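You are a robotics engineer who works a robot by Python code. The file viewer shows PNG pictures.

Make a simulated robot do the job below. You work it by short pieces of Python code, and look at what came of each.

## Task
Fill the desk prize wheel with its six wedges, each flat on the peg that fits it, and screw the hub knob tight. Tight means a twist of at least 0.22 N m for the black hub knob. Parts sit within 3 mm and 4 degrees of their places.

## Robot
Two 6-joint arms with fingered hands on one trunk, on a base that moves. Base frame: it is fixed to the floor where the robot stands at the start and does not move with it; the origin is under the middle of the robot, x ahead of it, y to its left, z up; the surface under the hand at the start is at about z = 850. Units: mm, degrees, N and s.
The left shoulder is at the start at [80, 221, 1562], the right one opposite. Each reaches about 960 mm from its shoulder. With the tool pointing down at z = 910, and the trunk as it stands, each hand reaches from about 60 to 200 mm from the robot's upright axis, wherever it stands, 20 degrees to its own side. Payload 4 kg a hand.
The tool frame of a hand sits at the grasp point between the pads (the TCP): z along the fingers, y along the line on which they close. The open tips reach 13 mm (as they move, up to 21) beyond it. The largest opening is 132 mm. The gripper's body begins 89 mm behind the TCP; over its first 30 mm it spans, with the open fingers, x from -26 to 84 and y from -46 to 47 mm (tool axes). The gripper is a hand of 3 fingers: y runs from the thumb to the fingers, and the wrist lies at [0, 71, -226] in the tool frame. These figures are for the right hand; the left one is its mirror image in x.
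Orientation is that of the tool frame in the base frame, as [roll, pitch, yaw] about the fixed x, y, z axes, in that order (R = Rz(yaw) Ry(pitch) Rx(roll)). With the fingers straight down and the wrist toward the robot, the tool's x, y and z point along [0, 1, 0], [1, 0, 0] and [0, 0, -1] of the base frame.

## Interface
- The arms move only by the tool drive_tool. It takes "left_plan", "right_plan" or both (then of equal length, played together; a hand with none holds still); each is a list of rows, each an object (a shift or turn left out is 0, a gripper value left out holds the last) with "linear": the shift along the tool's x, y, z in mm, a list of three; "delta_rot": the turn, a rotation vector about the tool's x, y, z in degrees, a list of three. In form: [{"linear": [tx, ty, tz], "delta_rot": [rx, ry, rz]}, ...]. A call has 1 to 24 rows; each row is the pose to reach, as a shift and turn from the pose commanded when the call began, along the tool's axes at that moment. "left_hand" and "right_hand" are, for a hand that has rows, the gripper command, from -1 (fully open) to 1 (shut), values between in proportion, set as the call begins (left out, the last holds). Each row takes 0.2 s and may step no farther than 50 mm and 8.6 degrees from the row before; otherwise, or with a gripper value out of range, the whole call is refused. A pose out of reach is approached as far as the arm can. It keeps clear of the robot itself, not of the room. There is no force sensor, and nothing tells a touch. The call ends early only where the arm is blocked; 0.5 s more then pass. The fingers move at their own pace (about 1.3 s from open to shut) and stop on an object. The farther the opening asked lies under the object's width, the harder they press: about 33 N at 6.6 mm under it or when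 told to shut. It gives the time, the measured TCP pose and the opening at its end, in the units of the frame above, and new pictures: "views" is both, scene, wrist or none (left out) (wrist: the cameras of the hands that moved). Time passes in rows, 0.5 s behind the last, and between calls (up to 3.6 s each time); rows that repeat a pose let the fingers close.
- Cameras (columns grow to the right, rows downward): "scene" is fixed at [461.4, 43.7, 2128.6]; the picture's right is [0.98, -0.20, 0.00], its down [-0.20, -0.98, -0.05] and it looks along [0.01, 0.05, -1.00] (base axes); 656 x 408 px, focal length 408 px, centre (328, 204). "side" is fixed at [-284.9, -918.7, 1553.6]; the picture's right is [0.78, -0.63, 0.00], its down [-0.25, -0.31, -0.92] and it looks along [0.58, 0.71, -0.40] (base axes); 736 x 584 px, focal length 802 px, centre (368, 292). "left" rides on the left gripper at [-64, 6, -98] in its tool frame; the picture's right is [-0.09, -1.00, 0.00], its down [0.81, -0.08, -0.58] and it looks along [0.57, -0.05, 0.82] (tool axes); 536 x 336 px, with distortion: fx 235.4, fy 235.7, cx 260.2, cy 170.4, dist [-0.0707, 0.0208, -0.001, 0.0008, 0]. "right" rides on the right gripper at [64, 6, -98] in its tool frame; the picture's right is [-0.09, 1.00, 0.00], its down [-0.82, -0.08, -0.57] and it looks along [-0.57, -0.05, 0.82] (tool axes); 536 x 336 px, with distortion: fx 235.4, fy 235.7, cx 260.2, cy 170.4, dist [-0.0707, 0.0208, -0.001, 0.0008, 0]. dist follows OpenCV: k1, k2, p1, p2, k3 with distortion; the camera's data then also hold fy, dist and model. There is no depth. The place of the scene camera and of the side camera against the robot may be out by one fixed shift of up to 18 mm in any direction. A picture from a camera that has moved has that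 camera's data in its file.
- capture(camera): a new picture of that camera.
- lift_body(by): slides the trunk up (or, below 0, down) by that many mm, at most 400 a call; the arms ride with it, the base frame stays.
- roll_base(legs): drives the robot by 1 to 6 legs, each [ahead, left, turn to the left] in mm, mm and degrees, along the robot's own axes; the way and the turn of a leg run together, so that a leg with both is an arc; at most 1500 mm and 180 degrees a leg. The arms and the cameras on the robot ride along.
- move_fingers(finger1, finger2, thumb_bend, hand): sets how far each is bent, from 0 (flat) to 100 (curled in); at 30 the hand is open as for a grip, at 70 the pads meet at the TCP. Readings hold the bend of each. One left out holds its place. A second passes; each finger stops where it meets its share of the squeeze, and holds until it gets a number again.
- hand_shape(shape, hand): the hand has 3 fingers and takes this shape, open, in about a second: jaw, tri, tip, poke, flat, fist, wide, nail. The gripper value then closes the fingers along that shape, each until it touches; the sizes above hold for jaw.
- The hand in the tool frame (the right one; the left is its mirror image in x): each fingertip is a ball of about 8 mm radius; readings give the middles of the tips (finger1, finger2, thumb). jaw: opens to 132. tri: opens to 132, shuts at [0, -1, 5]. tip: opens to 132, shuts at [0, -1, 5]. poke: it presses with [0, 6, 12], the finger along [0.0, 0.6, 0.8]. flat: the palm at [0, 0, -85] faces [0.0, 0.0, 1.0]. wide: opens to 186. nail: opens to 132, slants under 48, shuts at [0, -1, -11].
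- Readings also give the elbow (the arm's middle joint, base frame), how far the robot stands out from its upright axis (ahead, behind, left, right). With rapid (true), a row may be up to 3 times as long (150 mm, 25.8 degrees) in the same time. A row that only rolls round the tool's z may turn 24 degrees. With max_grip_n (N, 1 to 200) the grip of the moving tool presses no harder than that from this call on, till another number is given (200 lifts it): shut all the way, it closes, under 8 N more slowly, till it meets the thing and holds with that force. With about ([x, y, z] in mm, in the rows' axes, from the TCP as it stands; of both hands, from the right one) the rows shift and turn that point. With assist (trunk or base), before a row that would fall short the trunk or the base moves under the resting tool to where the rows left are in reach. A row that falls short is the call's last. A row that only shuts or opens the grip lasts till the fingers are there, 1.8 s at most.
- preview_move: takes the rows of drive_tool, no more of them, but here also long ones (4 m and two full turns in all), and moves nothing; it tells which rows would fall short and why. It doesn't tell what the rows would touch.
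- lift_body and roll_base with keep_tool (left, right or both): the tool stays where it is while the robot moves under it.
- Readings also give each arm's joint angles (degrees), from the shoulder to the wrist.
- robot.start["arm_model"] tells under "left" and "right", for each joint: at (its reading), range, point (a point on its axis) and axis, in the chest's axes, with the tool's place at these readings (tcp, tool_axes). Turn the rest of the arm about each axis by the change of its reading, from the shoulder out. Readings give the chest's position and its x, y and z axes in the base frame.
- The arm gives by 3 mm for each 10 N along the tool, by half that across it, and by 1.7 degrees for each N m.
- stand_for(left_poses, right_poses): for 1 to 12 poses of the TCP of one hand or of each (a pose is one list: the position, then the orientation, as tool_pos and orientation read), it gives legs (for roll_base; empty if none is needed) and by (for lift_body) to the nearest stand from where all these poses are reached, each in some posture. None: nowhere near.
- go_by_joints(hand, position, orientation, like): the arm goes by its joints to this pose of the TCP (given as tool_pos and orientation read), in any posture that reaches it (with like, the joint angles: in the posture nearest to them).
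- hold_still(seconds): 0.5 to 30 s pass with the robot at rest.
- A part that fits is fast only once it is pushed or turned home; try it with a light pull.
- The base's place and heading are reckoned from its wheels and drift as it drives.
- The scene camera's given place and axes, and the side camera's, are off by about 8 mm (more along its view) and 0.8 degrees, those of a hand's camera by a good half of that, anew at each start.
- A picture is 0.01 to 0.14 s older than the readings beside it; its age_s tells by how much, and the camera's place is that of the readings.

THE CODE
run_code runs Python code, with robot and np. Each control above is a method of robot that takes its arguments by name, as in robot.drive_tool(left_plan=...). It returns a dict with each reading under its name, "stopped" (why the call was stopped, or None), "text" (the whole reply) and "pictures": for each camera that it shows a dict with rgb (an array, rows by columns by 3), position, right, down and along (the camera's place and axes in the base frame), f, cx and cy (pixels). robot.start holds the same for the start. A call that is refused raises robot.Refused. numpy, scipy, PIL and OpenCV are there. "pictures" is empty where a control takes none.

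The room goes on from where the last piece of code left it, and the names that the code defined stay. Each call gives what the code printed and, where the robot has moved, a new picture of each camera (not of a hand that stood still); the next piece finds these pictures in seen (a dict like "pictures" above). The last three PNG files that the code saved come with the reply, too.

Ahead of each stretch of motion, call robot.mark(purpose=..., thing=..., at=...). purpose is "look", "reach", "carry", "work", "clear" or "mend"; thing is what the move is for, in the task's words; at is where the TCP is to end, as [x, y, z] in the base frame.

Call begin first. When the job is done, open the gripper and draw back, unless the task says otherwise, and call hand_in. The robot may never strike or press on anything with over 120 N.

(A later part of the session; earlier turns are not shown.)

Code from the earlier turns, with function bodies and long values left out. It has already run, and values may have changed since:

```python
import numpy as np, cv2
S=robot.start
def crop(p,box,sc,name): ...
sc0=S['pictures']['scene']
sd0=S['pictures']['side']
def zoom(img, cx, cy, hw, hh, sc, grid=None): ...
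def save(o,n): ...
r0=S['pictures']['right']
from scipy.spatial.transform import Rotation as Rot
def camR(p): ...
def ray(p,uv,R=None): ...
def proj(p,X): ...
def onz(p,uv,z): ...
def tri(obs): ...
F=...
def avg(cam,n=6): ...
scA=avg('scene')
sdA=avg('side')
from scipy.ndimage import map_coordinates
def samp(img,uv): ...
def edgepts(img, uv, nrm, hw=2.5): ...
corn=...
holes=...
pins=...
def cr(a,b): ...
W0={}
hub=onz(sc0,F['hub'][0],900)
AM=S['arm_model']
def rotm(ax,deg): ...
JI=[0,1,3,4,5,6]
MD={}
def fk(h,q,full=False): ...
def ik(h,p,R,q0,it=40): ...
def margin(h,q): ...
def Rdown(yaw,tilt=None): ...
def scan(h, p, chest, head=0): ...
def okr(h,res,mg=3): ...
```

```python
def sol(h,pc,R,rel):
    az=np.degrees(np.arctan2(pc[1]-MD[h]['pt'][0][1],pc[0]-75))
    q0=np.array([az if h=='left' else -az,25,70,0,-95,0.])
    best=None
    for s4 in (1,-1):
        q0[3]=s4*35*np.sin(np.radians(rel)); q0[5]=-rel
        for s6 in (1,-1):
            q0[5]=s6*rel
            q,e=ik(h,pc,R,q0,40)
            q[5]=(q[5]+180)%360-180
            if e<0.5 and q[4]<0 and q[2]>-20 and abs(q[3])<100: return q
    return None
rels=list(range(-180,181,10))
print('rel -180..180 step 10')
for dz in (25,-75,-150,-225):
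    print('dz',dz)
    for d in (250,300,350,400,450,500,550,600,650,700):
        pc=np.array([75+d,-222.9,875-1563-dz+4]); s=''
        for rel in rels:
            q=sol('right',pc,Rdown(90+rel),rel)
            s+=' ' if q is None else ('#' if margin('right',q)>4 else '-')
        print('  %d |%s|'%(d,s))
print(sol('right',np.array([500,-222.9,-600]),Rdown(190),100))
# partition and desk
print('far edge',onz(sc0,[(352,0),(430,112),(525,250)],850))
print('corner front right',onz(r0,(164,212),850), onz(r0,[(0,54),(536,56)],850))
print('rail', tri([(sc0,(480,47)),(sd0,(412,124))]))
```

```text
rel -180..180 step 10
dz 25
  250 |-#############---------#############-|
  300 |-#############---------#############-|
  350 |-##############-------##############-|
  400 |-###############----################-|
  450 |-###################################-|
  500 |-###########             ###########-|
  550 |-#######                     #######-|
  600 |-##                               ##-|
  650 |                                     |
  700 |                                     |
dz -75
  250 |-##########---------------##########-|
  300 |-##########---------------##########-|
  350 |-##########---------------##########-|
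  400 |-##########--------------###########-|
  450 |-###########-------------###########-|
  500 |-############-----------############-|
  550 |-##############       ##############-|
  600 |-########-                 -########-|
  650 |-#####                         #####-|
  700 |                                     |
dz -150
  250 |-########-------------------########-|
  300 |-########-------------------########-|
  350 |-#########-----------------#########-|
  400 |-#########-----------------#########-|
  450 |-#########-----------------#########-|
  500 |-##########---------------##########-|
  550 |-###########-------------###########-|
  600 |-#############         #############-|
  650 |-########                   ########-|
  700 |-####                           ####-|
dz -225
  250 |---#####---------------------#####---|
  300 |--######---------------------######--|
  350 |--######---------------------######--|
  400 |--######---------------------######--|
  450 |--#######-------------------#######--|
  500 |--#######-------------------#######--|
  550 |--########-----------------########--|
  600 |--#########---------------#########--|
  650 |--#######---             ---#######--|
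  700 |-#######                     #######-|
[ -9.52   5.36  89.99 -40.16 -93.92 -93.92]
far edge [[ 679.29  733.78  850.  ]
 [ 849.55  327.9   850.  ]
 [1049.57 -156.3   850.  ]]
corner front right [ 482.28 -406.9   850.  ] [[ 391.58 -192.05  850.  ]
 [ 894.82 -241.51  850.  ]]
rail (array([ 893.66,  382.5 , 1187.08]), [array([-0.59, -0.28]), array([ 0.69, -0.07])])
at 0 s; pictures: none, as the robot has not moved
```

```python
HUB=np.array([463,196.])
WID=dict(orange=50,purple=75,yellow=40,green=65,pink=45,blue=85)
TG=dict(yellow=57.8,green=110.3,orange=167.8,purple=230.3,pink=290.3,blue=355.3)
def uv_(a): return np.array([np.cos(np.radians(a)),np.sin(np.radians(a))])
PK={k:W0[k][0]+130*uv_(W0[k][2]) for k in W0}
PL={k:HUB+130*uv_(TG[k]) for k in W0}
DY={k:(TG[k]-W0[k][2]+180)%360-180 for k in W0}
print(PK,PL,DY)
# lookup table of margin over (distance, height under chest, rel yaw)
ds=np.arange(150,751,50); zs=np.arange(-720,-479,40); rl=np.arange(-180,181,15)
LUT=np.full((len(ds),len(zs),len(rl)),-30.)
for i,d in enumerate(ds):
  for j,z in enumerate(zs):
    for k,rel in enumerate(rl):
        if rel<0: continue
        q=sol('right',np.array([75+d,-222.9,z+4]),Rdown(90+rel),rel)
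        if q is not None:
            LUT[i,j,k]=LUT[i,j,len(rl)-1-k]=max(-30,min(margin('right',q),(q[2]-12)*0.7))
from scipy.interpolate import RegularGridInterpolator as RGI
LI=RGI((ds,zs,rl),LUT,bounds_error=False,fill_value=-30)
YW=np.arange(-180,180,5)
def mg(h,p,z,stand,yaws):
    x,y,hd,dz=stand; Rb=rotm([0,0,1],hd)[:2,:2]
    sh=np.array([x,y])+Rb@np.array([81,221 if h=='left' else -221])
    v=p-sh; az=np.degrees(np.arctan2(v[1],v[0])); rel=(yaws-90-az+180)%360-180
    m=LI(np.c_[np.full(len(yaws),np.linalg.norm(v)),np.full(len(yaws),z-1563-dz),rel])
    return np.minimum(m,95-abs((az-hd+180)%360-180))
def wscore(h,k,stand):
    return np.minimum.reduce([mg(h,PK[k],875,stand,YW),mg(h,PK[k],930,stand,YW),mg(h,PL[k],900,stand,YW+DY[k]),mg(h,PL[k],935,stand,YW+DY[k])])
nn=uv_(23.2); ll=uv_(113.2); O=np.array([76,541.])
out=[]
for u in (-220,-180,-140,-100):
  for v in (-480,-540,-600,-660):
    for hd in (0,12,23):
      for dz in (20,0,-30,-60,-90):
        st=(*(O+u*nn+v*ll),hd,dz)
        sc={k:max((wscore(h,k,st)>6).sum()*5 for h in ('left','right')) for k in W0}
        kn=(mg('right',HUB,920,st,YW)>4).sum()*5/2
        out.append((min(sc.values()),u,v,hd,dz,list(sc.values()),kn))
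out.sort(key=lambda a:-a[0])
for o in out[:30]: print(o)
```

```text
{'orange': array([399.73, 486.23]), 'purple': array([605.18, 508.35]), 'yellow': array([740.07, 334.35]), 'green': array([793.69, -24.78]), 'pink': array([ 936.78, -140.16]), 'blue': array([562.74, -96.18])} {'orange': array([335.94, 223.47]), 'purple': array([379.96,  95.98]), 'yellow': array([532.27, 306.01]), 'green': array([417.9 , 317.93]), 'pink': array([508.1 ,  74.07]), 'blue': array([592.56, 185.35])} {'orange': np.float64(151.0695615387168), 'purple': np.float64(-132.96328349097985), 'yellow': np.float64(-45.133805461935026), 'green': np.float64(175.60653978271756), 'pink': np.float64(-16.484893424524785), 'blue': np.float64(148.91218127374657)}
(np.int64(60), -100, -540, 23, 0, [np.int64(65), np.int64(135), np.int64(95), np.int64(95), np.int64(60), np.int64(95)], np.float64(110.0))
(np.int64(50), -140, -600, 23, 0, [np.int64(75), np.int64(75), np.int64(65), np.int64(80), np.int64(50), np.int64(100)], np.float64(120.0))
(np.int64(45), -100, -480, 23, -30, [np.int64(45), np.int64(115), np.int64(90), np.int64(90), np.int64(60), np.int64(85)], np.float64(95.0))
(np.int64(40), -140, -660, 23, -30, [np.int64(40), np.int64(65), np.int64(70), np.int64(60), np.int64(75), np.int64(90)], np.float64(117.5))
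(np.int64(40), -100, -540, 23, -30, [np.int64(40), np.int64(115), np.int64(100), np.int64(90), np.int64(70), np.int64(95)], np.float64(100.0))
(np.int64(35), -140, -540, 23, -30, [np.int64(35), np.int64(90), np.int64(75), np.int64(95), np.int64(45), np.int64(95)], np.float64(105.0))
(np.int64(35), -140, -600, 23, -30, [np.int64(35), np.int64(85), np.int64(75), np.int64(100), np.int64(65), np.int64(95)], np.float64(110.0))
(np.int64(35), -100, -480, 23, -60, [np.int64(35), np.int64(90), np.int64(95), np.int64(85), np.int64(65), np.int64(90)], np.float64(90.0))
(np.int64(35), -100, -480, 23, -90, [np.int64(35), np.int64(75), np.int64(105), np.int64(85), np.int64(70), np.int64(85)], np.float64(85.0))
(np.int64(30), -140, -480, 23, -60, [np.int64(30), np.int64(90), np.int64(80), np.int64(90), np.int64(50), np.int64(85)], np.float64(90.0))
(np.int64(30), -140, -660, 23, 0, [np.int64(75), np.int64(60), np.int64(75), np.int64(30), np.int64(60), np.int64(90)], np.float64(137.5))
(np.int64(30), -100, -480, 23, 0, [np.int64(60), np.int64(130), np.int64(65), np.int64(95), np.int64(30), np.int64(90)], np.float64(107.5))
(np.int64(30), -100, -540, 23, -60, [np.int64(30), np.int64(95), np.int64(105), np.int64(90), np.int64(70), np.int64(90)], np.float64(95.0))
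(np.int64(25), -180, -660, 23, -60, [np.int64(25), np.int64(65), np.int64(65), np.int64(50), np.int64(55), np.int64(90)], np.float64(115.0))
(np.int64(25), -140, -540, 23, -60, [np.int64(25), np.int64(95), np.int64(85), np.int64(95), np.int64(65), np.int64(90)], np.float64(95.0))
(np.int64(20), -180, -540, 23, -60, [np.int64(20), np.int64(65), np.int64(50), np.int64(95), np.int64(40), np.int64(95)], np.float64(100.0))
(np.int64(20), -180, -600, 23, -60, [np.int64(20), np.int64(65), np.int64(60), np.int64(85), np.int64(55), np.int64(90)], np.float64(105.0))
(np.int64(20), -140, -660, 23, -60, [np.int64(20), np.int64(65), np.int64(80), np.int64(70), np.int64(60), np.int64(85)], np.float64(105.0))
(np.int64(15), -140, -480, 23, -90, [np.int64(15), np.int64(75), np.int64(70), np.int64(80), np.int64(55), np.int64(75)], np.float64(85.0))
(np.int64(15), -140, -600, 23, -60, [np.int64(15), np.int64(95), np.int64(85), np.int64(95), np.int64(60), np.int64(90)], np.float64(100.0))
(np.int64(15), -100, -540, 23, -90, [np.int64(15), np.int64(80), np.int64(95), np.int64(85), np.int64(70), np.int64(75)], np.float64(85.0))
(np.int64(10), -140, -540, 23, -90, [np.int64(10), np.int64(80), np.int64(90), np.int64(85), np.int64(55), np.int64(80)], np.float64(87.5))
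(np.int64(5), -180, -540, 23, -90, [np.int64(5), np.int64(60), np.int64(65), np.int64(90), np.int64(55), np.int64(90)], np.float64(87.5))
(np.int64(5), -180, -660, 23, -90, [np.int64(5), np.int64(70), np.int64(60), np.int64(60), np.int64(60), np.int64(80)], np.float64(105.0))
(np.int64(5), -100, -480, 12, -90, [np.int64(5), np.int64(85), np.int64(105), np.int64(85), np.int64(50), np.int64(80)], np.float64(85.0))
(np.int64(0), -220, -480, 0, 20, [np.int64(80), np.int64(85), np.int64(0), np.int64(0), np.int64(0), np.int64(60)], np.float64(117.5))
(np.int64(0), -220, -480, 0, 0, [np.int64(60), np.int64(90), np.int64(20), np.int64(0), np.int64(0), np.int64(80)], np.float64(117.5))
(np.int64(0), -220, -480, 0, -30, [np.int64(40), np.int64(85), np.int64(75), np.int64(0), np.int64(0), np.int64(95)], np.float64(115.0))
(np.int64(0), -220, -480, 0, -60, [np.int64(20), np.int64(95), np.int64(85), np.int64(0), np.int64(0), np.int64(90)], np.float64(110.0))
(np.int64(0), -220, -480, 0, -90, [np.int64(10), np.int64(75), np.int64(85), np.int64(0), np.int64(0), np.int64(80)], np.float64(100.0))
at 0 s; pictures: none, as the robot has not moved
```

```python
def Rof(o): return Rot.from_euler('xyz',o,degrees=True).as_matrix()
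def pose(r,h): return np.array(r[h+'_tool_pos'],float),Rof(r[h+'_orientation'])
NOM={}
for h in ('left','right'):
    p,R=pose(S,h); c=S['pictures'][h]
    NOM[h]=(R.T@(c['position']-p),R.T@camR(c)); print(h,NOM[h][0],NOM[h][1].T.round(4).tolist())
def toolcam(h,c,corr=np.zeros(6)):
    q=dict(c); t,R=NOM[h]; R=Rot.from_rotvec(np.radians(corr[3:])).as_matrix()@R
    q.update(position=t+corr[:3],right=R[:,0],down=R[:,1],along=R[:,2]); return q
def ballout(c,X,r,n=40):
    d=X-c['position']; L=np.linalg.norm(d); d/=L
    a=np.cross(d,[0,0,1.]); a/=np.linalg.norm(a); b=np.cross(d,a); t=np.linspace(0,2*np.pi,n,endpoint=False)
    rr=r*np.sqrt(1-(r/L)**2)
    return proj(c,X-d*r*r/L+rr*(np.outer(np.cos(t),a)+np.outer(np.sin(t),b)))
def zoomd(img,cx,cy,hw,hh,sc,pts=(),grid=10,col=(255,0,0),gain=1):
    img=img['rgb'] if isinstance(img,dict) else img
    o=zoom(img.astype(np.float32)*gain,cx,cy,hw,hh,sc,grid)
    for P in pts:
        for u,v in np.reshape(P,(-1,2)):
            if abs(u)<1e4 and abs(v)<1e4: cv2.circle(o,(int(round((u-cx+hw)*sc)),int(round((v-cy+hh)*sc))),1,col,-1)
    return o
rows=[]
for h in ('right','left'):
    c=toolcam(h,S['pictures'][h]); P=[ballout(c,np.array(t),8) for t in S[h+'_fingertips']]
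    print(h,[p.mean(0) for p in P])
    rows.append(np.hstack([zoomd(c,122,155,55,55,6,P,gain=1.5),zoomd(c,410,155,55,55,6,P,gain=1.5)]))
save(np.vstack(rows),'a.png')
ST=(*(O-115*nn-570*ll),23.2,0); print(ST)
for k,h in [('green','right'),('orange','left'),('purple','left'),('pink','right'),('blue','right'),('yellow','left')]:
    s=wscore(h,k,ST)
    # apex direction in tool frame; camera side is +x (right) / -x (left)
    print(k,h,[(int(y),int(m),int(((y-(W0[k][2]+180))+(0 if h=='right' else 180)+180)%360-180)) for y,m in zip(YW,s) if m>5 and y%10==0])
```

```text
left [-64.27   3.87 -97.08] [[-0.093, -0.9957, -0.0029], [0.8144, -0.0744, -0.5755], [0.5728, -0.0559, 0.8178]]
right [ 63.83   4.9  -97.61] [[-0.0939, 0.9956, 0.002], [-0.8152, -0.0757, -0.5742], [-0.5716, -0.0556, 0.8187]]
right [array([415.21, 125.59]), array([400.88, 165.71]), array([123.94, 169.04])]
left [array([103.81, 125.48]), array([115.61, 167.7 ]), array([395.34, 170.67])]
(np.float64(194.8463244524902), np.float64(-28.210462978443047), 23.2, 0)
green right [(-170, 10, 75), (-160, 20, 85), (-150, 26, 95), (-140, 32, 105), (-130, 34, 115), (-120, 33, 125), (-110, 29, 135), (-100, 25, 145), (-90, 20, 155), (-80, 9, 165)]
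orange left [(-140, 9, -156), (30, 9, 13), (40, 15, 23), (50, 17, 33), (60, 11, 43), (70, 6, 53)]
purple left [(-90, 5, -93), (-80, 11, -83), (-70, 15, -73), (-40, 13, -43), (-30, 27, -33), (-20, 28, -23), (-10, 25, -13), (0, 18, -3), (30, 16, 26), (40, 8, 36)]
pink right [(-110, 10, 123), (-100, 13, 133), (-70, 12, 163), (-60, 14, 173), (-50, 14, -176), (-40, 11, -166)]
blue right [(-170, 5, 163), (-160, 10, 173), (-150, 16, -176), (-140, 23, -166), (-130, 28, -156), (-120, 32, -146), (-110, 31, -136), (-100, 25, -126), (-90, 19, -116), (-80, 13, -106)]
yellow left [(-130, 7, 127), (-120, 15, 137), (-110, 19, 147), (-100, 18, 157), (-90, 12, 167), (-60, 16, -162), (-50, 19, -152), (-40, 8, -142)]
at 0 s; pictures: a.png
```

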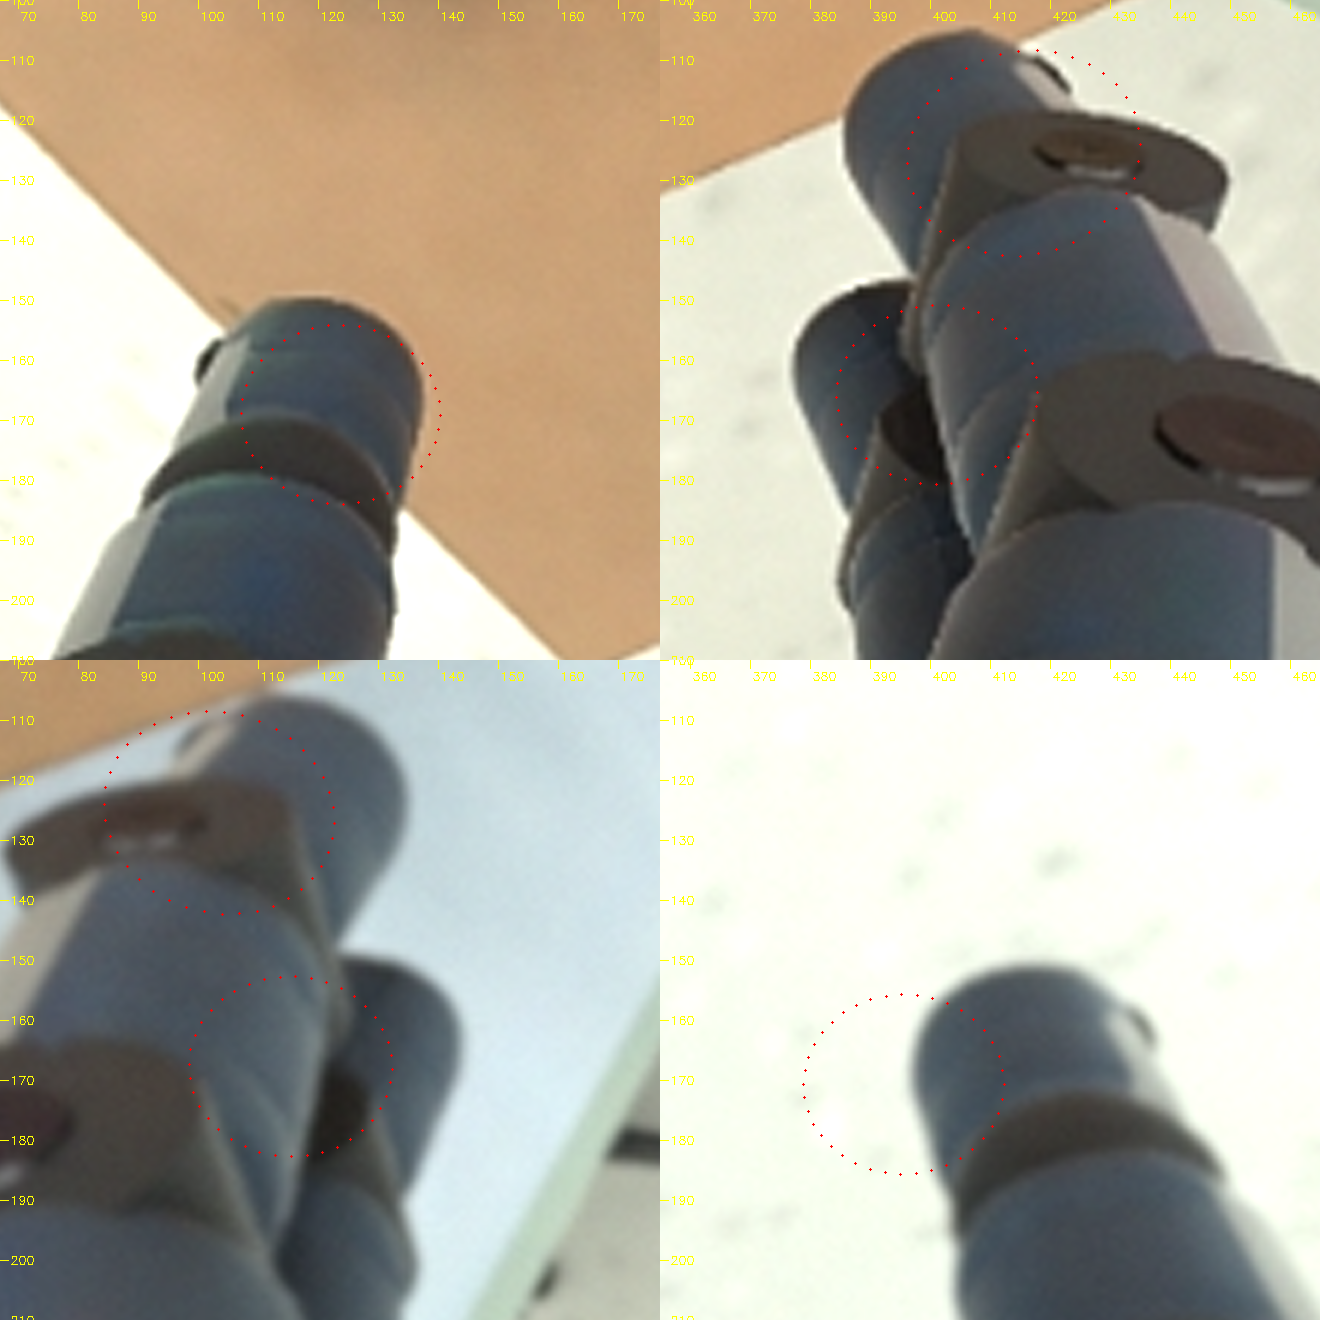

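```python
from scipy.interpolate import PchipInterpolator
from scipy.ndimage import gaussian_filter1d, maximum_filter1d
LAST=dict(S); LOG=[]
CMD={h:(np.array(S[h+'_tool_pos'],float),Rdown(90)) for h in ('left','right')}
def chest(r=None):
    r=r or LAST; A=np.array(r['chest axes']).T; u,s,vt=np.linalg.svd(A); return np.array(r['chest position']),u@vt
def qnow(h,r=None): return np.array((r or LAST)[h+'_joint angles'])[JI]
def yawof(R): return np.degrees(np.arctan2(R[1,0],R[0,0]))
def ikw(h,p,R,q0):
    c,A=chest(); return ik(h,A.T@(p+[0,0,4]-c),A.T@R,q0)
def plan(h,wps,vmax=40,wmax=8.0,j5=110,n=None,Rend=None,ease=True):
    """wps: list of (x,y,z,yaw); the first point (commanded pose) is added. Returns poses."""
    p0,R0=CMD[h]; y0=yawof(R0); W=np.array(wps,float)
    W=np.vstack([np.r_[p0,y0],W]); 
    seg=np.maximum(np.linalg.norm(np.diff(W[:,:3],axis=0),axis=1)/vmax,np.abs(np.diff(W[:,3]))/wmax)
    seg=np.maximum(seg,0.3)**0.8
    s=np.r_[0,np.cumsum(seg)]; f=PchipInterpolator(s,W); N=120
    D=f(np.linspace(0,s[-1],N)); c,A=chest(); sh=c+A@MD[h]['pt'][0]
    E0=Rot.from_matrix(R0@Rdown(y0).T).as_rotvec()
    E1=np.zeros(3) if Rend is None else Rot.from_matrix(Rend@Rdown(W[-1,3]).T).as_rotvec()
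    def mk(d,t,u):
        v=d[:2]-sh[:2]; v/=np.linalg.norm(v)
        return rotm([v[1],-v[0],0],t)@Rot.from_rotvec(E0*(1-u)+E1*u).as_matrix()@Rdown(d[3])
    q=qnow(h); T=np.zeros(N); U=np.linspace(0,1,N)
    for i,d in enumerate(D):
        t=max(0,T[i-1]-2) if i else 0
        while True:
            q1,e=ikw(h,d[:3],mk(d,t,U[i]),q)
            if (abs(q1[4])<=j5) or t>30: break
            t+=1
        T[i]=t;q=q1
    if T.max()>0:
        T=gaussian_filter1d(maximum_filter1d(T,13),5)
        T*=np.clip(np.minimum(U,1-U)/0.08,0,1)
    Rs=[mk(d,t,u) for d,t,u in zip(D,T,U)]
    dp=np.linalg.norm(np.diff(D[:,:3],axis=0),axis=1)/vmax
    dr=np.array([np.degrees(Rot.from_matrix(a.T@b).magnitude()) for a,b in zip(Rs[:-1],Rs[1:])])/wmax
    L=np.r_[0,np.cumsum(np.maximum(dp,dr)+1e-9)]
    m=n or int(np.ceil(L[-1]+(1.2 if ease else 0)))
    w=np.ones(m)
    if ease and m>=3: w[0]=0.55; w[-1]=0.35; w[-2]=0.85
    tt=np.cumsum(w)/w.sum()*L[-1]; ui=np.interp(tt,L,np.arange(N))
    out=[]
    for u in ui:
        d=f(u/(N-1)*s[-1]); out.append((d[:3],mk(d,np.interp(u,np.arange(N),T),u/(N-1))))
    return out
def check(h,P,pr=True):
    q=qnow(h); Q=[]
    for p,R in P:
        q,e=ikw(h,p,R,q); Q.append(np.r_[q,e,np.degrees(np.arccos(min(1,-R[2,2])))])
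    Q=np.array(Q)
    if pr: print(h,len(P),'rows; qmin',Q[:,:6].min(0).round(),'qmax',Q[:,:6].max(0).round(),'err %.1f tilt %.1f'%(Q[:,6].max(),Q[:,7].max()),'end',Q[-1,:6].round(),'dq',np.abs(np.diff(np.vstack([qnow(h),Q[:,:6]]),axis=0)).max(0).round())
    return Q
def rows_of(h,P):
    p0,R0=CMD[h]
    return [dict(linear=(R0.T@(p-p0)).round(3).tolist(),delta_rot=np.degrees(Rot.from_matrix(R0.T@R).as_rotvec()).round(3).tolist()) for p,R in P]
def prev(**kw):
    r=robot.preview_move(**{h+'_plan':rows_of(h,P[:24]) for h,P in kw.items()}); print(r['text'])
def upd(r):
    global LAST
    LAST={**LAST,**{k:v for k,v in r.items() if k!='pictures'}}
def brief(r,hs):
    for h in hs:
        p,R=pose(r,h); print(h,'t',r['time_s'],'pos',p,'ori',r[h+'_orientation'],'d',p-CMD[h][0],'dr',np.degrees(Rot.from_matrix(R@CMD[h][1].T).as_rotvec()),'open',r[h+'_opening'],'q',r[h+'_joint angles'],'stopped',r['stopped'])
def go(left=None,right=None,views='none',**kw):
    PL_={h:list(P) for h,P in (('left',left),('right',right)) if P is not None}
    n=max(len(P) for P in PL_.values())
    for h,P in PL_.items(): P+= [P[-1]]*(n-len(P))
    nc=-(-n//24); sz=-(-n//nc)
    for i in range(0,n,sz):
        a={h+'_plan':rows_of(h,P[i:i+sz]) for h,P in PL_.items()}
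        r=robot.drive_tool(**a,views=views if i+sz>=n else 'none',**kw); upd(r)
        for h,P in PL_.items(): CMD[h]=P[min(n,i+sz)-1]
        if r['stopped']: print('STOP',r['text']); break
    brief(r,PL_); return r
def g_of(op): return 1-2*op/132
x,y,hd,_=ST; Rb=rotm([0,0,1],hd)
pg=Rb.T@(np.r_[PK['green'],950]-[x,y,0]); print(pg)
P=plan('right',[(*pg,225-hd)]); check('right',P); prev(right=P)
```

```text
[ 551.77 -232.75  950.  ]
right 19 rows; qmin [  -7.   10.   40.  -40. -118. -103.] qmax [  2.  41.  82.  -3. -83.  -4.] err 0.0 tilt 25.3 end [  -7.   10.   82.  -39.  -83. -103.] dq [ 1.  8. 15.  5.  5.  7.]
right hand would fall short: row 1, 2, 3, 4, 5, 6, 7, 8, 9, 10 (row 1: joint 5 at its end (1 is at the shoulder); short by 2.0 mm and 4.0 degrees; another posture of the arm reaches the last pose; with assist the robot looks for a place from which the rows are in reach)
right fingertips at the last pose, as now bent (base frame): [[510.0, -169.0, 946.0], [532.0, -160.0, 946.0], [576.0, -303.0, 947.0]]
at 0 s; pictures: scene, side
```

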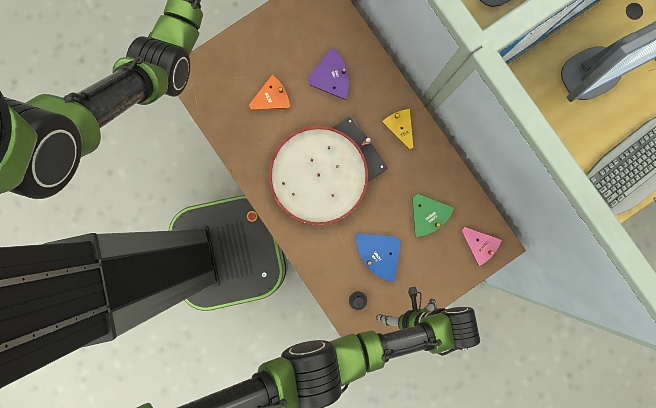

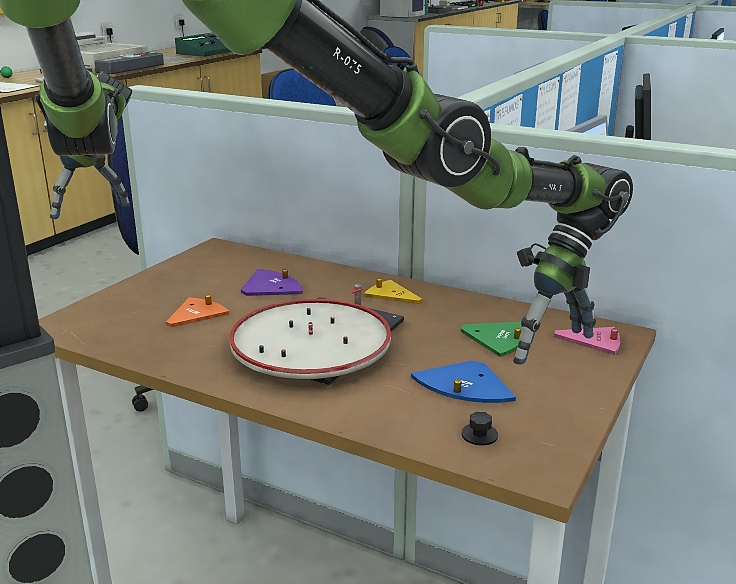

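```python
for z in (930,960,1000):
    print('z',z)
    for d in (250,300,350,400,450,480,510,540,570,600):
        s=''
        for t in (0,5,10,15,20,25,30):
            R=rotm([0,-1,0],t)@Rdown(90)
            q,e=ik('right',np.array([75+d,-222.9,z-1563+4]),R,[0,25,70,0,-105,0])
            s+=' %5.0f/%3.0f'%(q[4],q[2]) if e<0.5 else '     -    '
        print(d,s)
# joint-space line for the first move
q0=qnow('right'); q1,e=ikw('right',pg,Rdown(225-hd),[-7,10,82,-39,-83,-103])
c,A=chest()
for u in np.linspace(0,1,11):
    p,R=fk('right',q0+(q1-q0)*u); print((c+A@p).round(),'tilt %.1f yaw %.0f'%(np.degrees(np.arccos(-(A@R)[2,2])),yawof(R)))
```

```text
z 930
250   -132/101  -127/105  -122/108  -117/111  -111/113  -105/115   -98/116
300   -132/ 93  -128/ 98  -123/101  -118/104  -113/107  -107/109  -101/111
350   -131/ 84  -127/ 89  -123/ 93  -119/ 97  -114/100  -108/103  -102/105
400   -128/ 74  -125/ 79  -122/ 84  -118/ 88  -113/ 92  -108/ 95  -103/ 98
450   -124/ 60  -122/ 67  -119/ 73  -116/ 78  -112/ 83  -107/ 86  -102/ 90
480   -120/ 50  -119/ 58  -117/ 65  -114/ 71  -110/ 76  -106/ 80  -101/ 84
510   -114/ 35  -114/ 47  -113/ 56  -111/ 63  -108/ 69  -104/ 74  -100/ 78
540      -      -107/ 30  -108/ 44  -107/ 53  -105/ 60  -102/ 66   -98/ 70
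570      -         -       -98/ 23  -102/ 40  -101/ 50   -98/ 57   -95/ 62
600      -         -         -         -       -94/ 34   -94/ 45   -91/ 52
z 960
250   -137/106  -132/110  -127/113  -122/116  -116/118  -110/120  -103/121
300   -137/ 99  -133/103  -128/106  -123/109  -118/112  -112/114  -106/116
350   -136/ 90  -132/ 94  -128/ 98  -124/102  -119/105  -113/108  -107/110
400   -133/ 79  -130/ 85  -127/ 89  -123/ 94  -118/ 97  -113/100  -108/103
450   -129/ 67  -127/ 73  -124/ 79  -121/ 84  -117/ 88  -112/ 92  -107/ 95
480   -126/ 58  -124/ 65  -122/ 71  -119/ 77  -115/ 82  -111/ 86  -106/ 89
510   -121/ 46  -121/ 55  -119/ 63  -116/ 69  -113/ 75  -109/ 79  -105/ 83
540   -112/ 27  -115/ 43  -115/ 53  -113/ 60  -110/ 67  -107/ 72  -103/ 76
570      -      -100/ 11  -109/ 39  -109/ 49  -107/ 57  -104/ 63  -101/ 69
600      -         -         -      -101/ 33  -102/ 45  -100/ 53   -97/ 60
z 1000
250   -143/113  -139/116  -134/119  -129/122  -123/125  -117/127  -110/128
300   -143/105  -139/109  -135/112  -130/116  -125/118  -119/121  -112/123
350   -142/ 96  -139/100  -135/104  -130/108  -125/111  -120/114  -114/116
400   -140/ 86  -137/ 91  -133/ 96  -129/100  -125/103  -120/106  -114/109
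450   -136/ 74  -134/ 80  -131/ 85  -127/ 90  -123/ 94  -119/ 98  -114/101
480   -133/ 66  -131/ 72  -129/ 78  -125/ 83  -122/ 88  -118/ 92  -113/ 95
510   -129/ 56  -128/ 64  -126/ 70  -123/ 76  -120/ 81  -116/ 86  -111/ 89
540   -124/ 43  -124/ 53  -122/ 61  -120/ 68  -117/ 74  -114/ 79  -110/ 83
570      -      -117/ 39  -118/ 50  -116/ 58  -114/ 65  -111/ 71  -107/ 76
600      -         -      -110/ 33  -111/ 46  -110/ 55  -108/ 62  -104/ 67
[ 631. -249.  988.] tilt 0.0 yaw 90
[ 637. -239.  974.] tilt 5.1 yaw 100
[ 640. -230.  963.] tilt 9.2 yaw 111
[ 639. -222.  954.] tilt 12.2 yaw 122
[ 634. -215.  948.] tilt 14.2 yaw 133
[ 625. -210.  944.] tilt 14.8 yaw 145
[ 614. -208.  941.] tilt 14.3 yaw 156
[ 600. -209.  941.] tilt 12.5 yaw 168
[ 584. -214.  942.] tilt 9.5 yaw 180
[ 568. -222.  946.] tilt 5.3 yaw -169
[ 552. -233.  954.] tilt 0.0 yaw -158
at 0 s; pictures: none, as the robot has not moved
```

```python
ds=np.arange(125,701,25); zs=np.arange(-720,-599,20); rl=np.arange(-180,181,10)
LQ=np.full((len(ds),len(zs),len(rl),6),np.nan)
for j,z in enumerate(zs):
  for i,d in enumerate(ds):
    q=None
    for k in range(len(rl)-1,17,-1):
        rel=rl[k]; pc=np.array([75+d,-222.9,z+4])
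        if q is None: q=np.array([0,15,90,0,-45,-179.])
        q,e=ik('right',pc,Rdown(90+rel),q,25)
        if e>0.5 or q[2]<0: break
        LQ[i,j,k]=q; LQ[i,j,len(rl)-1-k]=q*[-1,1,1,-1,1,-1]
M=np.minimum.reduce([(115+LQ[...,4])*2,172-np.abs(LQ[...,5]),(LQ[...,2]-15)*0.7,(147-LQ[...,2])*0.7,LQ[...,1]+66]); M[np.isnan(M)]=-30
LI=RGI((ds,zs,rl),M,bounds_error=False,fill_value=-30)
def relof(h,p,stand,yaws):
    x,y,hd,dz=stand; sh=np.array([x,y])+rotm([0,0,1],hd)[:2,:2]@np.array([81,221 if h=='left' else -221])
    v=p-sh; return (yaws-90-np.degrees(np.arctan2(v[1],v[0]))+180)%360-180
def ws(h,k,st,nocross=True):
    m=np.minimum.reduce([mg(h,PK[k],875,st,YW),mg(h,PK[k],915,st,YW),mg(h,PL[k],900,st,YW+DY[k]),mg(h,PL[k],930,st,YW+DY[k])])
    if nocross: m=np.where(relof(h,PK[k],st,YW)*relof(h,PL[k],st,YW+DY[k])>0,m,-30)
    return m
ASG=dict(green='right',orange='left',purple='left',pink='right',blue='right',yellow='left')
out=[]
for u in (-160,-140,-120,-100,-80):
  for v in (-500,-520,-540,-560,-580,-600,-620):
    for hd in (15,23,31):
      for dz in (20,0):
        st=(*(O+u*nn+v*ll),hd,dz)
        sc=[ws(h,k,st,k!='orange').max() for k,h in ASG.items()]
        out.append((round(min(sc),1),u,v,hd,dz,np.round(sc),(mg('right',HUB,925,st,YW)>4).sum()*5/2))
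out.sort(key=lambda a:-a[0])
for o in out[:12]: print(o)
for o in [o for o in out if o[4]==0][:12]: print(o)
```

```text
(np.float64(13.5), -80, -500, 31, 0, array([14., 22., 25., 20., 15., 19.]), np.float64(107.5))
(np.float64(12.2), -80, -500, 23, 20, array([18., 23., 27., 16., 12., 24.]), np.float64(117.5))
(np.float64(12.0), -80, -540, 31, 20, array([15., 24., 28., 23., 12., 16.]), np.float64(115.0))
(np.float64(11.8), -80, -520, 31, 0, array([12., 22., 26., 19., 13., 21.]), np.float64(107.5))
(np.float64(11.4), -80, -520, 31, 20, array([16., 24., 26., 22., 15., 11.]), np.float64(115.0))
(np.float64(10.7), -80, -520, 23, 20, array([16., 23., 29., 20., 11., 25.]), np.float64(115.0))
(np.float64(10.6), -80, -560, 31, 20, array([18., 23., 28., 20., 11., 19.]), np.float64(115.0))
(np.float64(10.2), -100, -540, 23, 20, array([17., 23., 28., 13., 10., 21.]), np.float64(117.5))
(np.float64(10.2), -100, -620, 23, 20, array([14., 22., 24., 23., 10., 25.]), np.float64(130.0))
(np.float64(9.6), -100, -560, 23, 20, array([15., 23., 27., 18., 10., 22.]), np.float64(120.0))
(np.float64(9.6), -80, -540, 31, 0, array([12., 21., 25., 18., 10., 22.]), np.float64(110.0))
(np.float64(9.5), -80, -540, 23, 20, array([17., 22., 28., 22., 10., 25.]), np.float64(117.5))
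(np.float64(13.5), -80, -500, 31, 0, array([14., 22., 25., 20., 15., 19.]), np.float64(107.5))
(np.float64(11.8), -80, -520, 31, 0, array([12., 22., 26., 19., 13., 21.]), np.float64(107.5))
(np.float64(9.6), -80, -540, 31, 0, array([12., 21., 25., 18., 10., 22.]), np.float64(110.0))
(np.float64(9.4), -80, -500, 23, 0, array([12., 21., 27., 22.,  9., 27.]), np.float64(107.5))
(np.float64(8.6), -100, -500, 31, 0, array([12., 24., 25., 23.,  9.,  9.]), np.float64(107.5))
(np.float64(8.5), -80, -520, 23, 0, array([11., 20., 27., 24.,  8., 28.]), np.float64(110.0))
(np.float64(8.4), -80, -500, 15, 0, array([13., 19., 26., 13.,  8., 31.]), np.float64(110.0))
(np.float64(7.7), -100, -520, 31, 0, array([12., 23., 25., 21.,  8., 14.]), np.float64(110.0))
(np.float64(6.9), -80, -540, 23, 0, array([11., 20., 25., 21.,  7., 29.]), np.float64(110.0))
(np.float64(6.6), -100, -500, 23, 0, array([14., 21., 26., 17.,  7., 24.]), np.float64(110.0))
(np.float64(6.1), -100, -540, 31, 0, array([12., 22., 24., 21.,  6., 17.]), np.float64(110.0))
(np.float64(6.0), -120, -520, 23, 0, array([13., 22., 25.,  9.,  6., 19.]), np.float64(110.0))
at 0 s; pictures: none, as the robot has not moved
```

```python
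ST=(*(O-100*nn-550*ll),23.2,20); print(ST)
for k,h in ASG.items():
    s=ws(h,k,ST,k!='orange'); r1=relof(h,PK[k],ST,YW); r2=relof(h,PL[k],ST,YW+DY[k])
    print(k,h,[(int(y),int(m),'rel %d>%d'%(a,b),'apex %d'%(((y-(W0[k][2]+180))+(0 if h=='right' else 180)+180)%360-180)) for y,m,a,b in zip(YW,s,r1,r2) if m>5 and (y%10==0 or k in('green','blue'))])
for uv in [(54,347),(72,580),(30,270),(0,100)]:
    d=ray(sd0,uv); 
    print(uv,[(sd0['position']+d*(yy-sd0['position'][1])/d[1]).round() for yy in (-125,0,125)])
```

```text
(np.float64(200.7545163494997), np.float64(-3.9186275494740244), 23.2, 20)
green right [(-60, 9, 'rel -169>-57', 'apex -174'), (-55, 10, 'rel -164>-52', 'apex -169'), (-50, 7, 'rel -159>-47', 'apex -164'), (-45, 5, 'rel -154>-42', 'apex -159'), (140, 5, 'rel 30>142', 'apex 25'), (145, 7, 'rel 35>147', 'apex 30'), (150, 9, 'rel 40>152', 'apex 35'), (155, 12, 'rel 45>157', 'apex 40'), (160, 15, 'rel 50>162', 'apex 45'), (165, 12, 'rel 55>167', 'apex 50')]
orange left [(-160, 8, 'rel 59>-95', 'apex -176'), (-150, 18, 'rel 69>-85', 'apex -166'), (-140, 17, 'rel 79>-75', 'apex -156'), (-130, 8, 'rel 89>-65', 'apex -146'), (0, 6, 'rel -140>64', 'apex -16'), (10, 15, 'rel -130>74', 'apex -6'), (20, 21, 'rel -120>84', 'apex 3'), (30, 22, 'rel -110>94', 'apex 13'), (40, 22, 'rel -100>104', 'apex 23'), (50, 21, 'rel -90>114', 'apex 33'), (60, 21, 'rel -80>124', 'apex 43'), (70, 18, 'rel -70>134', 'apex 53'), (80, 9, 'rel -60>144', 'apex 63')]
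purple left [(-100, 14, 'rel 136>72', 'apex -103'), (-90, 23, 'rel 146>82', 'apex -93'), (-80, 27, 'rel 156>92', 'apex -83'), (-70, 13, 'rel 166>102', 'apex -73'), (20, 14, 'rel -103>-167', 'apex 16'), (30, 20, 'rel -93>-157', 'apex 26'), (40, 15, 'rel -83>-147', 'apex 36'), (50, 9, 'rel -73>-137', 'apex 46')]
pink right [(-130, 5, 'rel 136>63', 'apex 103'), (-120, 13, 'rel 146>73', 'apex 113'), (-110, 16, 'rel 156>83', 'apex 123'), (-100, 14, 'rel 166>93', 'apex 133')]
blue right [(-60, 11, 'rel -171>-58', 'apex -86'), (-55, 7, 'rel -166>-53', 'apex -81'), (170, 5, 'rel 58>171', 'apex 143')]
yellow left [(-130, 7, 'rel 129>82', 'apex 127'), (-120, 16, 'rel 139>92', 'apex 137'), (-110, 19, 'rel 149>102', 'apex 147'), (-100, 21, 'rel 159>112', 'apex 157'), (-90, 10, 'rel 169>122', 'apex 167')]
(54, 347) [array([ -69., -125., 1161.]), array([ -35.,    0., 1099.]), array([  -1.,  125., 1037.])]
(72, 580) [array([ -95., -125.,  857.]), array([-65.,   0., 748.]), array([-35., 125., 638.])]
(30, 270) [array([ -79., -125., 1251.]), array([ -47.,    0., 1203.]), array([ -14.,  125., 1155.])]
(0, 100) [array([ -78., -125., 1419.]), array([ -46.,    0., 1398.]), array([ -13.,  125., 1377.])]
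at 0 s; pictures: none, as the robot has not moved
```

```python
def resample(Pd,vmax=40,wmax=8.0,n=None,ease=True):
    from scipy.spatial.transform import Slerp
    X=np.array([p for p,R in Pd]); Rs=Rot.from_matrix([R for p,R in Pd])
    dp=np.linalg.norm(np.diff(X,axis=0),axis=1)/vmax; dr=np.degrees((Rs[:-1].inv()*Rs[1:]).magnitude())/wmax
    L=np.r_[0,np.cumsum(np.maximum(dp,dr)+1e-9)]
    m=n or int(np.ceil(L[-1]+(1.25 if ease else 0))); w=np.ones(m)
    if ease and m>=3: w[0]=0.55; w[-1]=0.35; w[-2]=0.85
    tt=np.minimum(np.cumsum(w)/w.sum()*L[-1],L[-1]); sl=Slerp(L,Rs)
    return [(np.array([np.interp(t,L,X[:,i]) for i in range(3)]),sl(t).as_matrix()) for t in tt]
def fkw(h,q):
    c,A=chest(); p,R=fk(h,q); return c+A@p-[0,0,4],A@R
def qguess(h,p,yaw):
    c,A=chest(); pc=A.T@(np.array(p)+[0,0,4]-c); az=np.degrees(np.arctan2(pc[1]-MD[h]['pt'][0][1],pc[0]-75)); hd=yawof(A)
    rel=(yaw-hd-90-az+180)%360-180
    s=1 if h=='left' else -1
    q=np.array([s*az,15,85,0,-45,s*179.*np.sign(rel)])
    for r_ in np.linspace(179*np.sign(rel),rel,8): q,e=ik(h,pc,Rdown(90+az+r_),q)
    return q
def jplan(h,keys,dense=False,**kw):
    """joint-space spline from the commanded pose through keys [(p,R)...], ends exact"""
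    Q=[ikw(h,*CMD[h],qnow(h))[0]]
    for p,R in keys:
        q,e=ikw(h,np.array(p,float),R,qguess(h,p,yawof(R))); assert e<0.5,(p,e); Q.append(q)
    Q=np.array(Q); s=np.r_[0,np.cumsum(np.abs(np.diff(Q,axis=0)).max(1)**0.7)]
    f=PchipInterpolator(s,Q); Pd=[fkw(h,q) for q in f(np.linspace(0,s[-1],150))]
    Pd[0]=CMD[h]; Pd[-1]=(np.array(keys[-1][0],float),keys[-1][1])
    return Pd if dense else resample(Pd,**kw)
def show(P):
    print(' | '.join('%d,%d,%d y%d t%d'%(*p,yawof(R),np.degrees(np.arccos(min(1,-R[2,2])))) for p,R in P))
x,y,hd,_=ST; pg=rotm([0,0,1],hd).T@(np.r_[PK['green'],950]-[x,y,0])
robot.mark(purpose='reach',thing='green wedge',at=[794,-25,950])
r=robot.lift_body(by=20); upd(r); print(r['text'])
for h in CMD: CMD[h]=(CMD[h][0]+[0,0,20],CMD[h][1])
P=jplan('right',[(pg,Rdown(-55-hd))]); show(P); check('right',P); prev(right=P)
```

```text
time_s: 1.2
left_tool_pos: [297.7, 723.6, 1048.8]
left_orientation: [-180.0, 0.1, 90.0]
left_opening: 131.7
left_shape: jaw
left_bend: [30.0, 30.0, 30.0]
left_fingertips: [[-11.9, 74.2, 5.3], [12.0, 74.0, 4.2], [-0.1, -75.0, 3.6]]
left_joint angles: [60.4, 32.5, 0.0, 62.3, -37.1, -112.4, -69.5]
left_elbow: [194.3, 423.1, 1284.2]
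right_tool_pos: [635.3, -248.8, 1006.3]
right_orientation: [-180.0, 0.1, 90.0]
right_opening: 132.0
right_shape: jaw
right_bend: [30.0, 30.0, 30.0]
right_fingertips: [[12.0, 73.7, 3.8], [-12.0, 73.4, 5.3], [0.5, -74.9, 4.0]]
right_joint angles: [2.6, 46.7, 0.0, 29.5, -1.9, -116.2, -2.8]
right_elbow: [376.9, -236.4, 1351.2]
trunk travel left (down, up): [-835.0, 5.0]
robot x, y, heading: [-1.5, -0.8, -0.1]
stands out: [762.0, 290.0, 775.0, 294.0]
chest position: [5.9, 1.6, 1582.1]
chest axes: [[1.0, 0.0, -0.0031], [0.0, 1.0, -0.0014], [0.0031, 0.0014, 1.0]]
638,-254,999 y86 t2 | 644,-264,990 y80 t7 | 648,-275,982 y73 t12 | 650,-284,975 y66 t16 | 650,-294,970 y58 t20 | 649,-302,965 y50 t24 | 646,-310,962 y43 t27 | 641,-316,958 y35 t29 | 635,-321,955 y27 t31 | 628,-325,953 y20 t32 | 620,-327,950 y12 t33 | 612,-328,948 y4 t33 | 602,-328,945 y-2 t33 | 593,-326,943 y-10 t31 | 584,-323,940 y-17 t30 | 575,-318,938 y-25 t28 | 567,-312,937 y-33 t25 | 559,-304,936 y-41 t22 | 553,-296,936 y-49 t19 | 547,-286,937 y-56 t15 | 543,-276,939 y-63 t10 | 539,-266,943 y-70 t6 | 537,-256,947 y-76 t1 | 536,-252,950 y-78 t0
right 24 rows; qmin [   3.    1.   29.   -1. -114.    1.] qmax [  7.  47.  90.  15. -54. 157.] err 0.0 tilt 33.5 end [  7.   1.  90.  15. -54. 157.] dq [0. 2. 3. 1. 3. 7.]
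every row is in reach
right fingertips at the last pose, as now bent (base frame): [[463.0, -280.0, 946.0], [458.0, -257.0, 946.0], [607.0, -238.0, 947.0]]
at 1 s; pictures: scene, right, left, side
```

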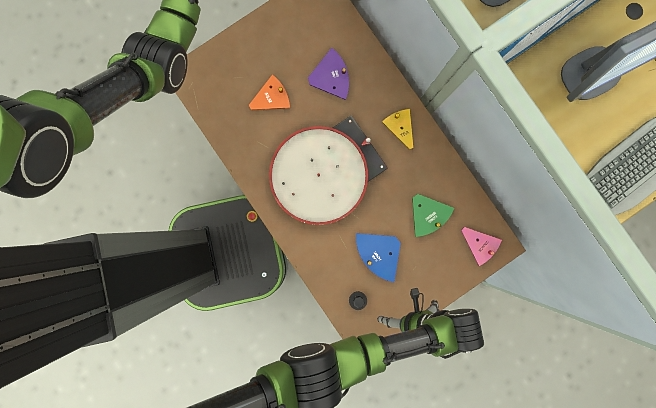

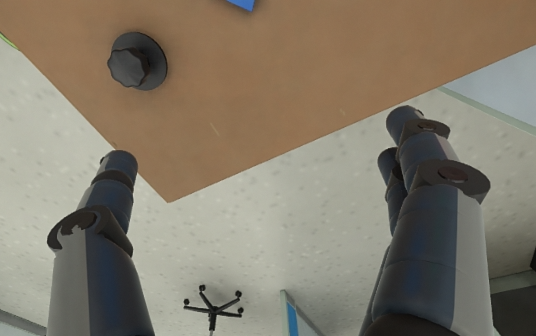

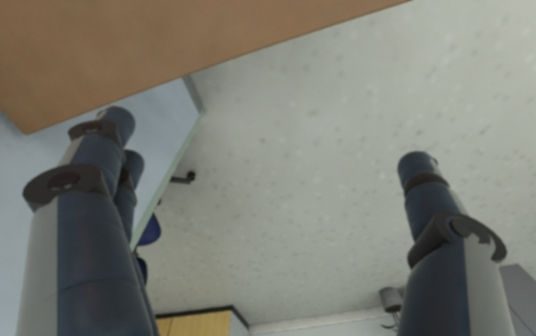

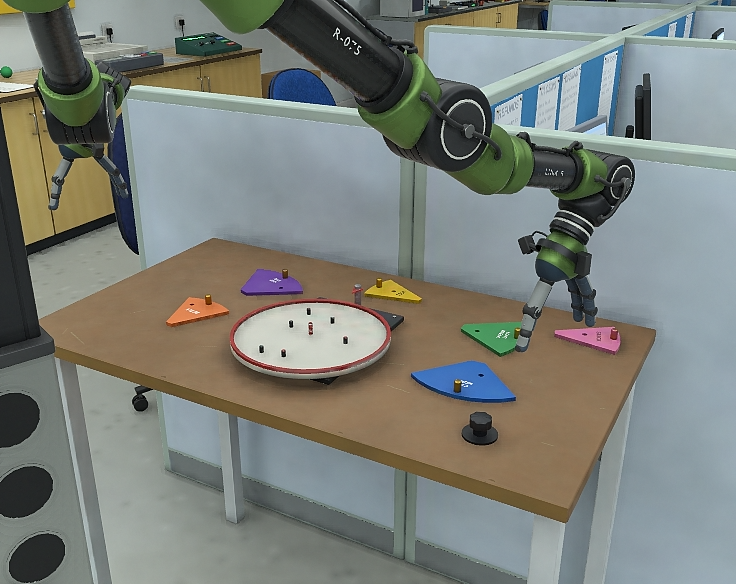

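```python
OBS={}
def snap(name,r,cams,n=3):
    d={'r':{k:v for k,v in r.items() if k not in('pictures','text')},'cmd':dict(CMD)}
    for c in cams: d[c]=avg(c,n)
    OBS[name]=d; return d
OBS['s0']={'r':S,'right':S['pictures']['right'],'left':S['pictures']['left'],'scene':scA,'side':sdA}
snap('s1',LAST,['right','left','side','scene'])
P=jplan('right',[((615,-252,975),Rdown(25)),((570,-252,958),Rdown(-30)),(pg,Rdown(-55-hd))]); show(P); check('right',P)
r=robot.preview_move(right_plan=rows_of('right',P[:24])); print(r['text'])
if 'every row is in reach' in r['text']:
    r=go(right=P,right_hand=g_of(40)); print(r['right_fingertips'],r['right_bend'],r['chest position'])
    snap('s2',r,['right','side','scene'])
```

```text
634,-247,1004 y85 t0 | 635,-246,1000 y78 t1 | 634,-245,997 y70 t2 | 634,-244,993 y62 t3 | 633,-244,990 y54 t3 | 630,-245,986 y46 t3 | 627,-246,982 y39 t2 | 621,-249,978 y31 t1 | 613,-252,974 y23 t0 | 606,-255,969 y16 t1 | 600,-257,964 y8 t2 | 594,-258,961 y0 t2 | 589,-258,959 y-7 t2 | 583,-257,958 y-14 t2 | 576,-255,958 y-22 t1 | 569,-251,957 y-30 t0 | 562,-248,957 y-37 t1 | 554,-246,956 y-45 t2 | 547,-245,955 y-53 t2 | 542,-246,953 y-61 t2 | 538,-249,952 y-69 t1 | 536,-251,950 y-75 t0 | 536,-252,950 y-78 t0
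right 23 rows; qmin [   3.    1.   28.    1. -115.    1.] qmax [ 11.  47.  90.  39. -54. 157.] err 0.0 tilt 3.3 end [  7.   1.  90.  15. -54. 157.] dq [1. 3. 5. 6. 4. 9.]
every row is in reach
right fingertips at the last pose, as now bent (base frame): [[463.0, -280.0, 946.0], [458.0, -257.0, 946.0], [607.0, -238.0, 947.0]]
right t 7.0 pos [ 532.8 -253.   952.8] ori [179.9, 0.2, -78.0] d [-3.97 -0.25  2.8 ] dr [0.18 0.14 0.2 ] open 40.3 q [7.3, 0.7, 0.0, 90.7, 15.4, -54.2, 156.0] stopped None
[[11.7, 26.9, 4.9], [-12.1, 28.5, 4.2], [-0.2, -29.0, 3.7]] [58.0, 58.0, 58.0] [2.7, 1.2, 1581.4]
at 7 s; pictures: scene, right, side
```

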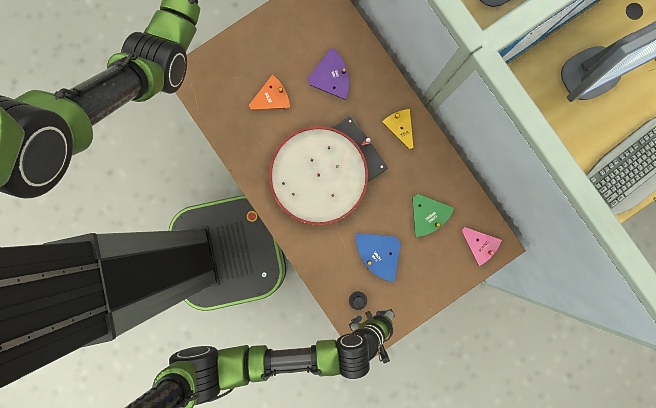

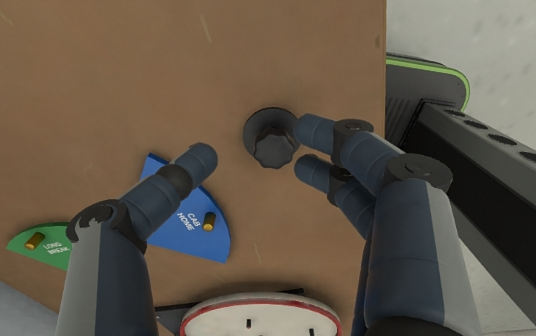

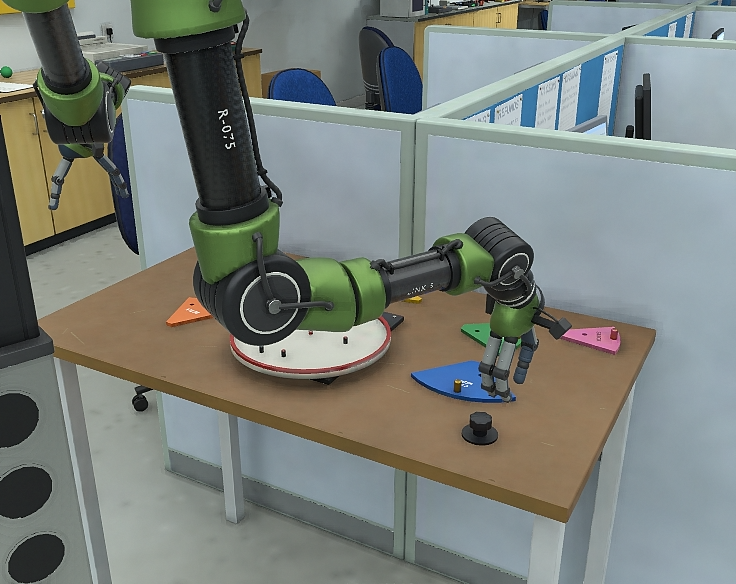

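```python
before=dict(LAST)
r=robot.roll_base(legs=[[198,-42,23.2]]); upd(r); print(r['text'])
x0,y0,h0=before['robot x, y, heading']; x1,y1,h1=r['robot x, y, heading']
Rb=rotm([0,0,1],h1-h0)
for h in CMD:
    CMD[h]=(Rb@(CMD[h][0]-[x0,y0,0])+[x1,y1,0],Rb@CMD[h][1])
brief(r,['left','right'])
snap('s3',r,['right','left','side','scene'])
```

```text
time_s: 9.8
left_tool_pos: [186.4, 781.8, 1048.5]
left_orientation: [-179.9, 0.1, 113.6]
left_opening: 131.7
left_shape: jaw
left_bend: [30.0, 30.0, 30.0]
left_fingertips: [[-11.9, 74.2, 5.3], [12.0, 74.0, 4.2], [-0.1, -75.0, 3.6]]
left_joint angles: [60.3, 32.6, 0.0, 62.2, -37.1, -112.4, -69.4]
left_elbow: [215.6, 466.5, 1286.5]
right_tool_pos: [792.8, -19.8, 952.0]
right_orientation: [179.9, 0.2, -54.5]
right_opening: 40.4
right_shape: jaw
right_bend: [58.0, 58.0, 58.0]
right_fingertips: [[12.1, 27.4, 5.1], [-12.1, 28.5, 4.2], [-0.2, -29.0, 3.7]]
right_joint angles: [7.4, 0.7, 0.0, 90.8, 15.4, -54.3, 155.9]
right_elbow: [403.2, -159.1, 1207.7]
trunk travel left (down, up): [-834.0, 6.0]
robot x, y, heading: [204.3, -1.4, 23.7]
stands out: [602.0, 290.0, 776.0, 344.0]
chest position: [204.3, 1.4, 1582.5]
chest axes: [[0.9169, 0.3992, -0.0012], [-0.3992, 0.9169, -0.0013], [0.0006, 0.0017, 1.0]]
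left t 9.8 pos [ 186.4  781.8 1048.5] ori [-179.9, 0.1, 113.6] d [ 0.52 -0.73 -0.3 ] dr [-0.13  0.05 -0.2 ] open 131.7 q [60.3, 32.6, 0.0, 62.2, -37.1, -112.4, -69.4] stopped None
right t 9.8 pos [792.8 -19.8 952. ] ori [179.9, 0.2, -54.5] d [-5.67 -5.09  2.  ] dr [ 0.1  0.2 -0.1] open 40.4 q [7.4, 0.7, 0.0, 90.8, 15.4, -54.3, 155.9] stopped None
at 10 s; pictures: scene, right, left, side
```

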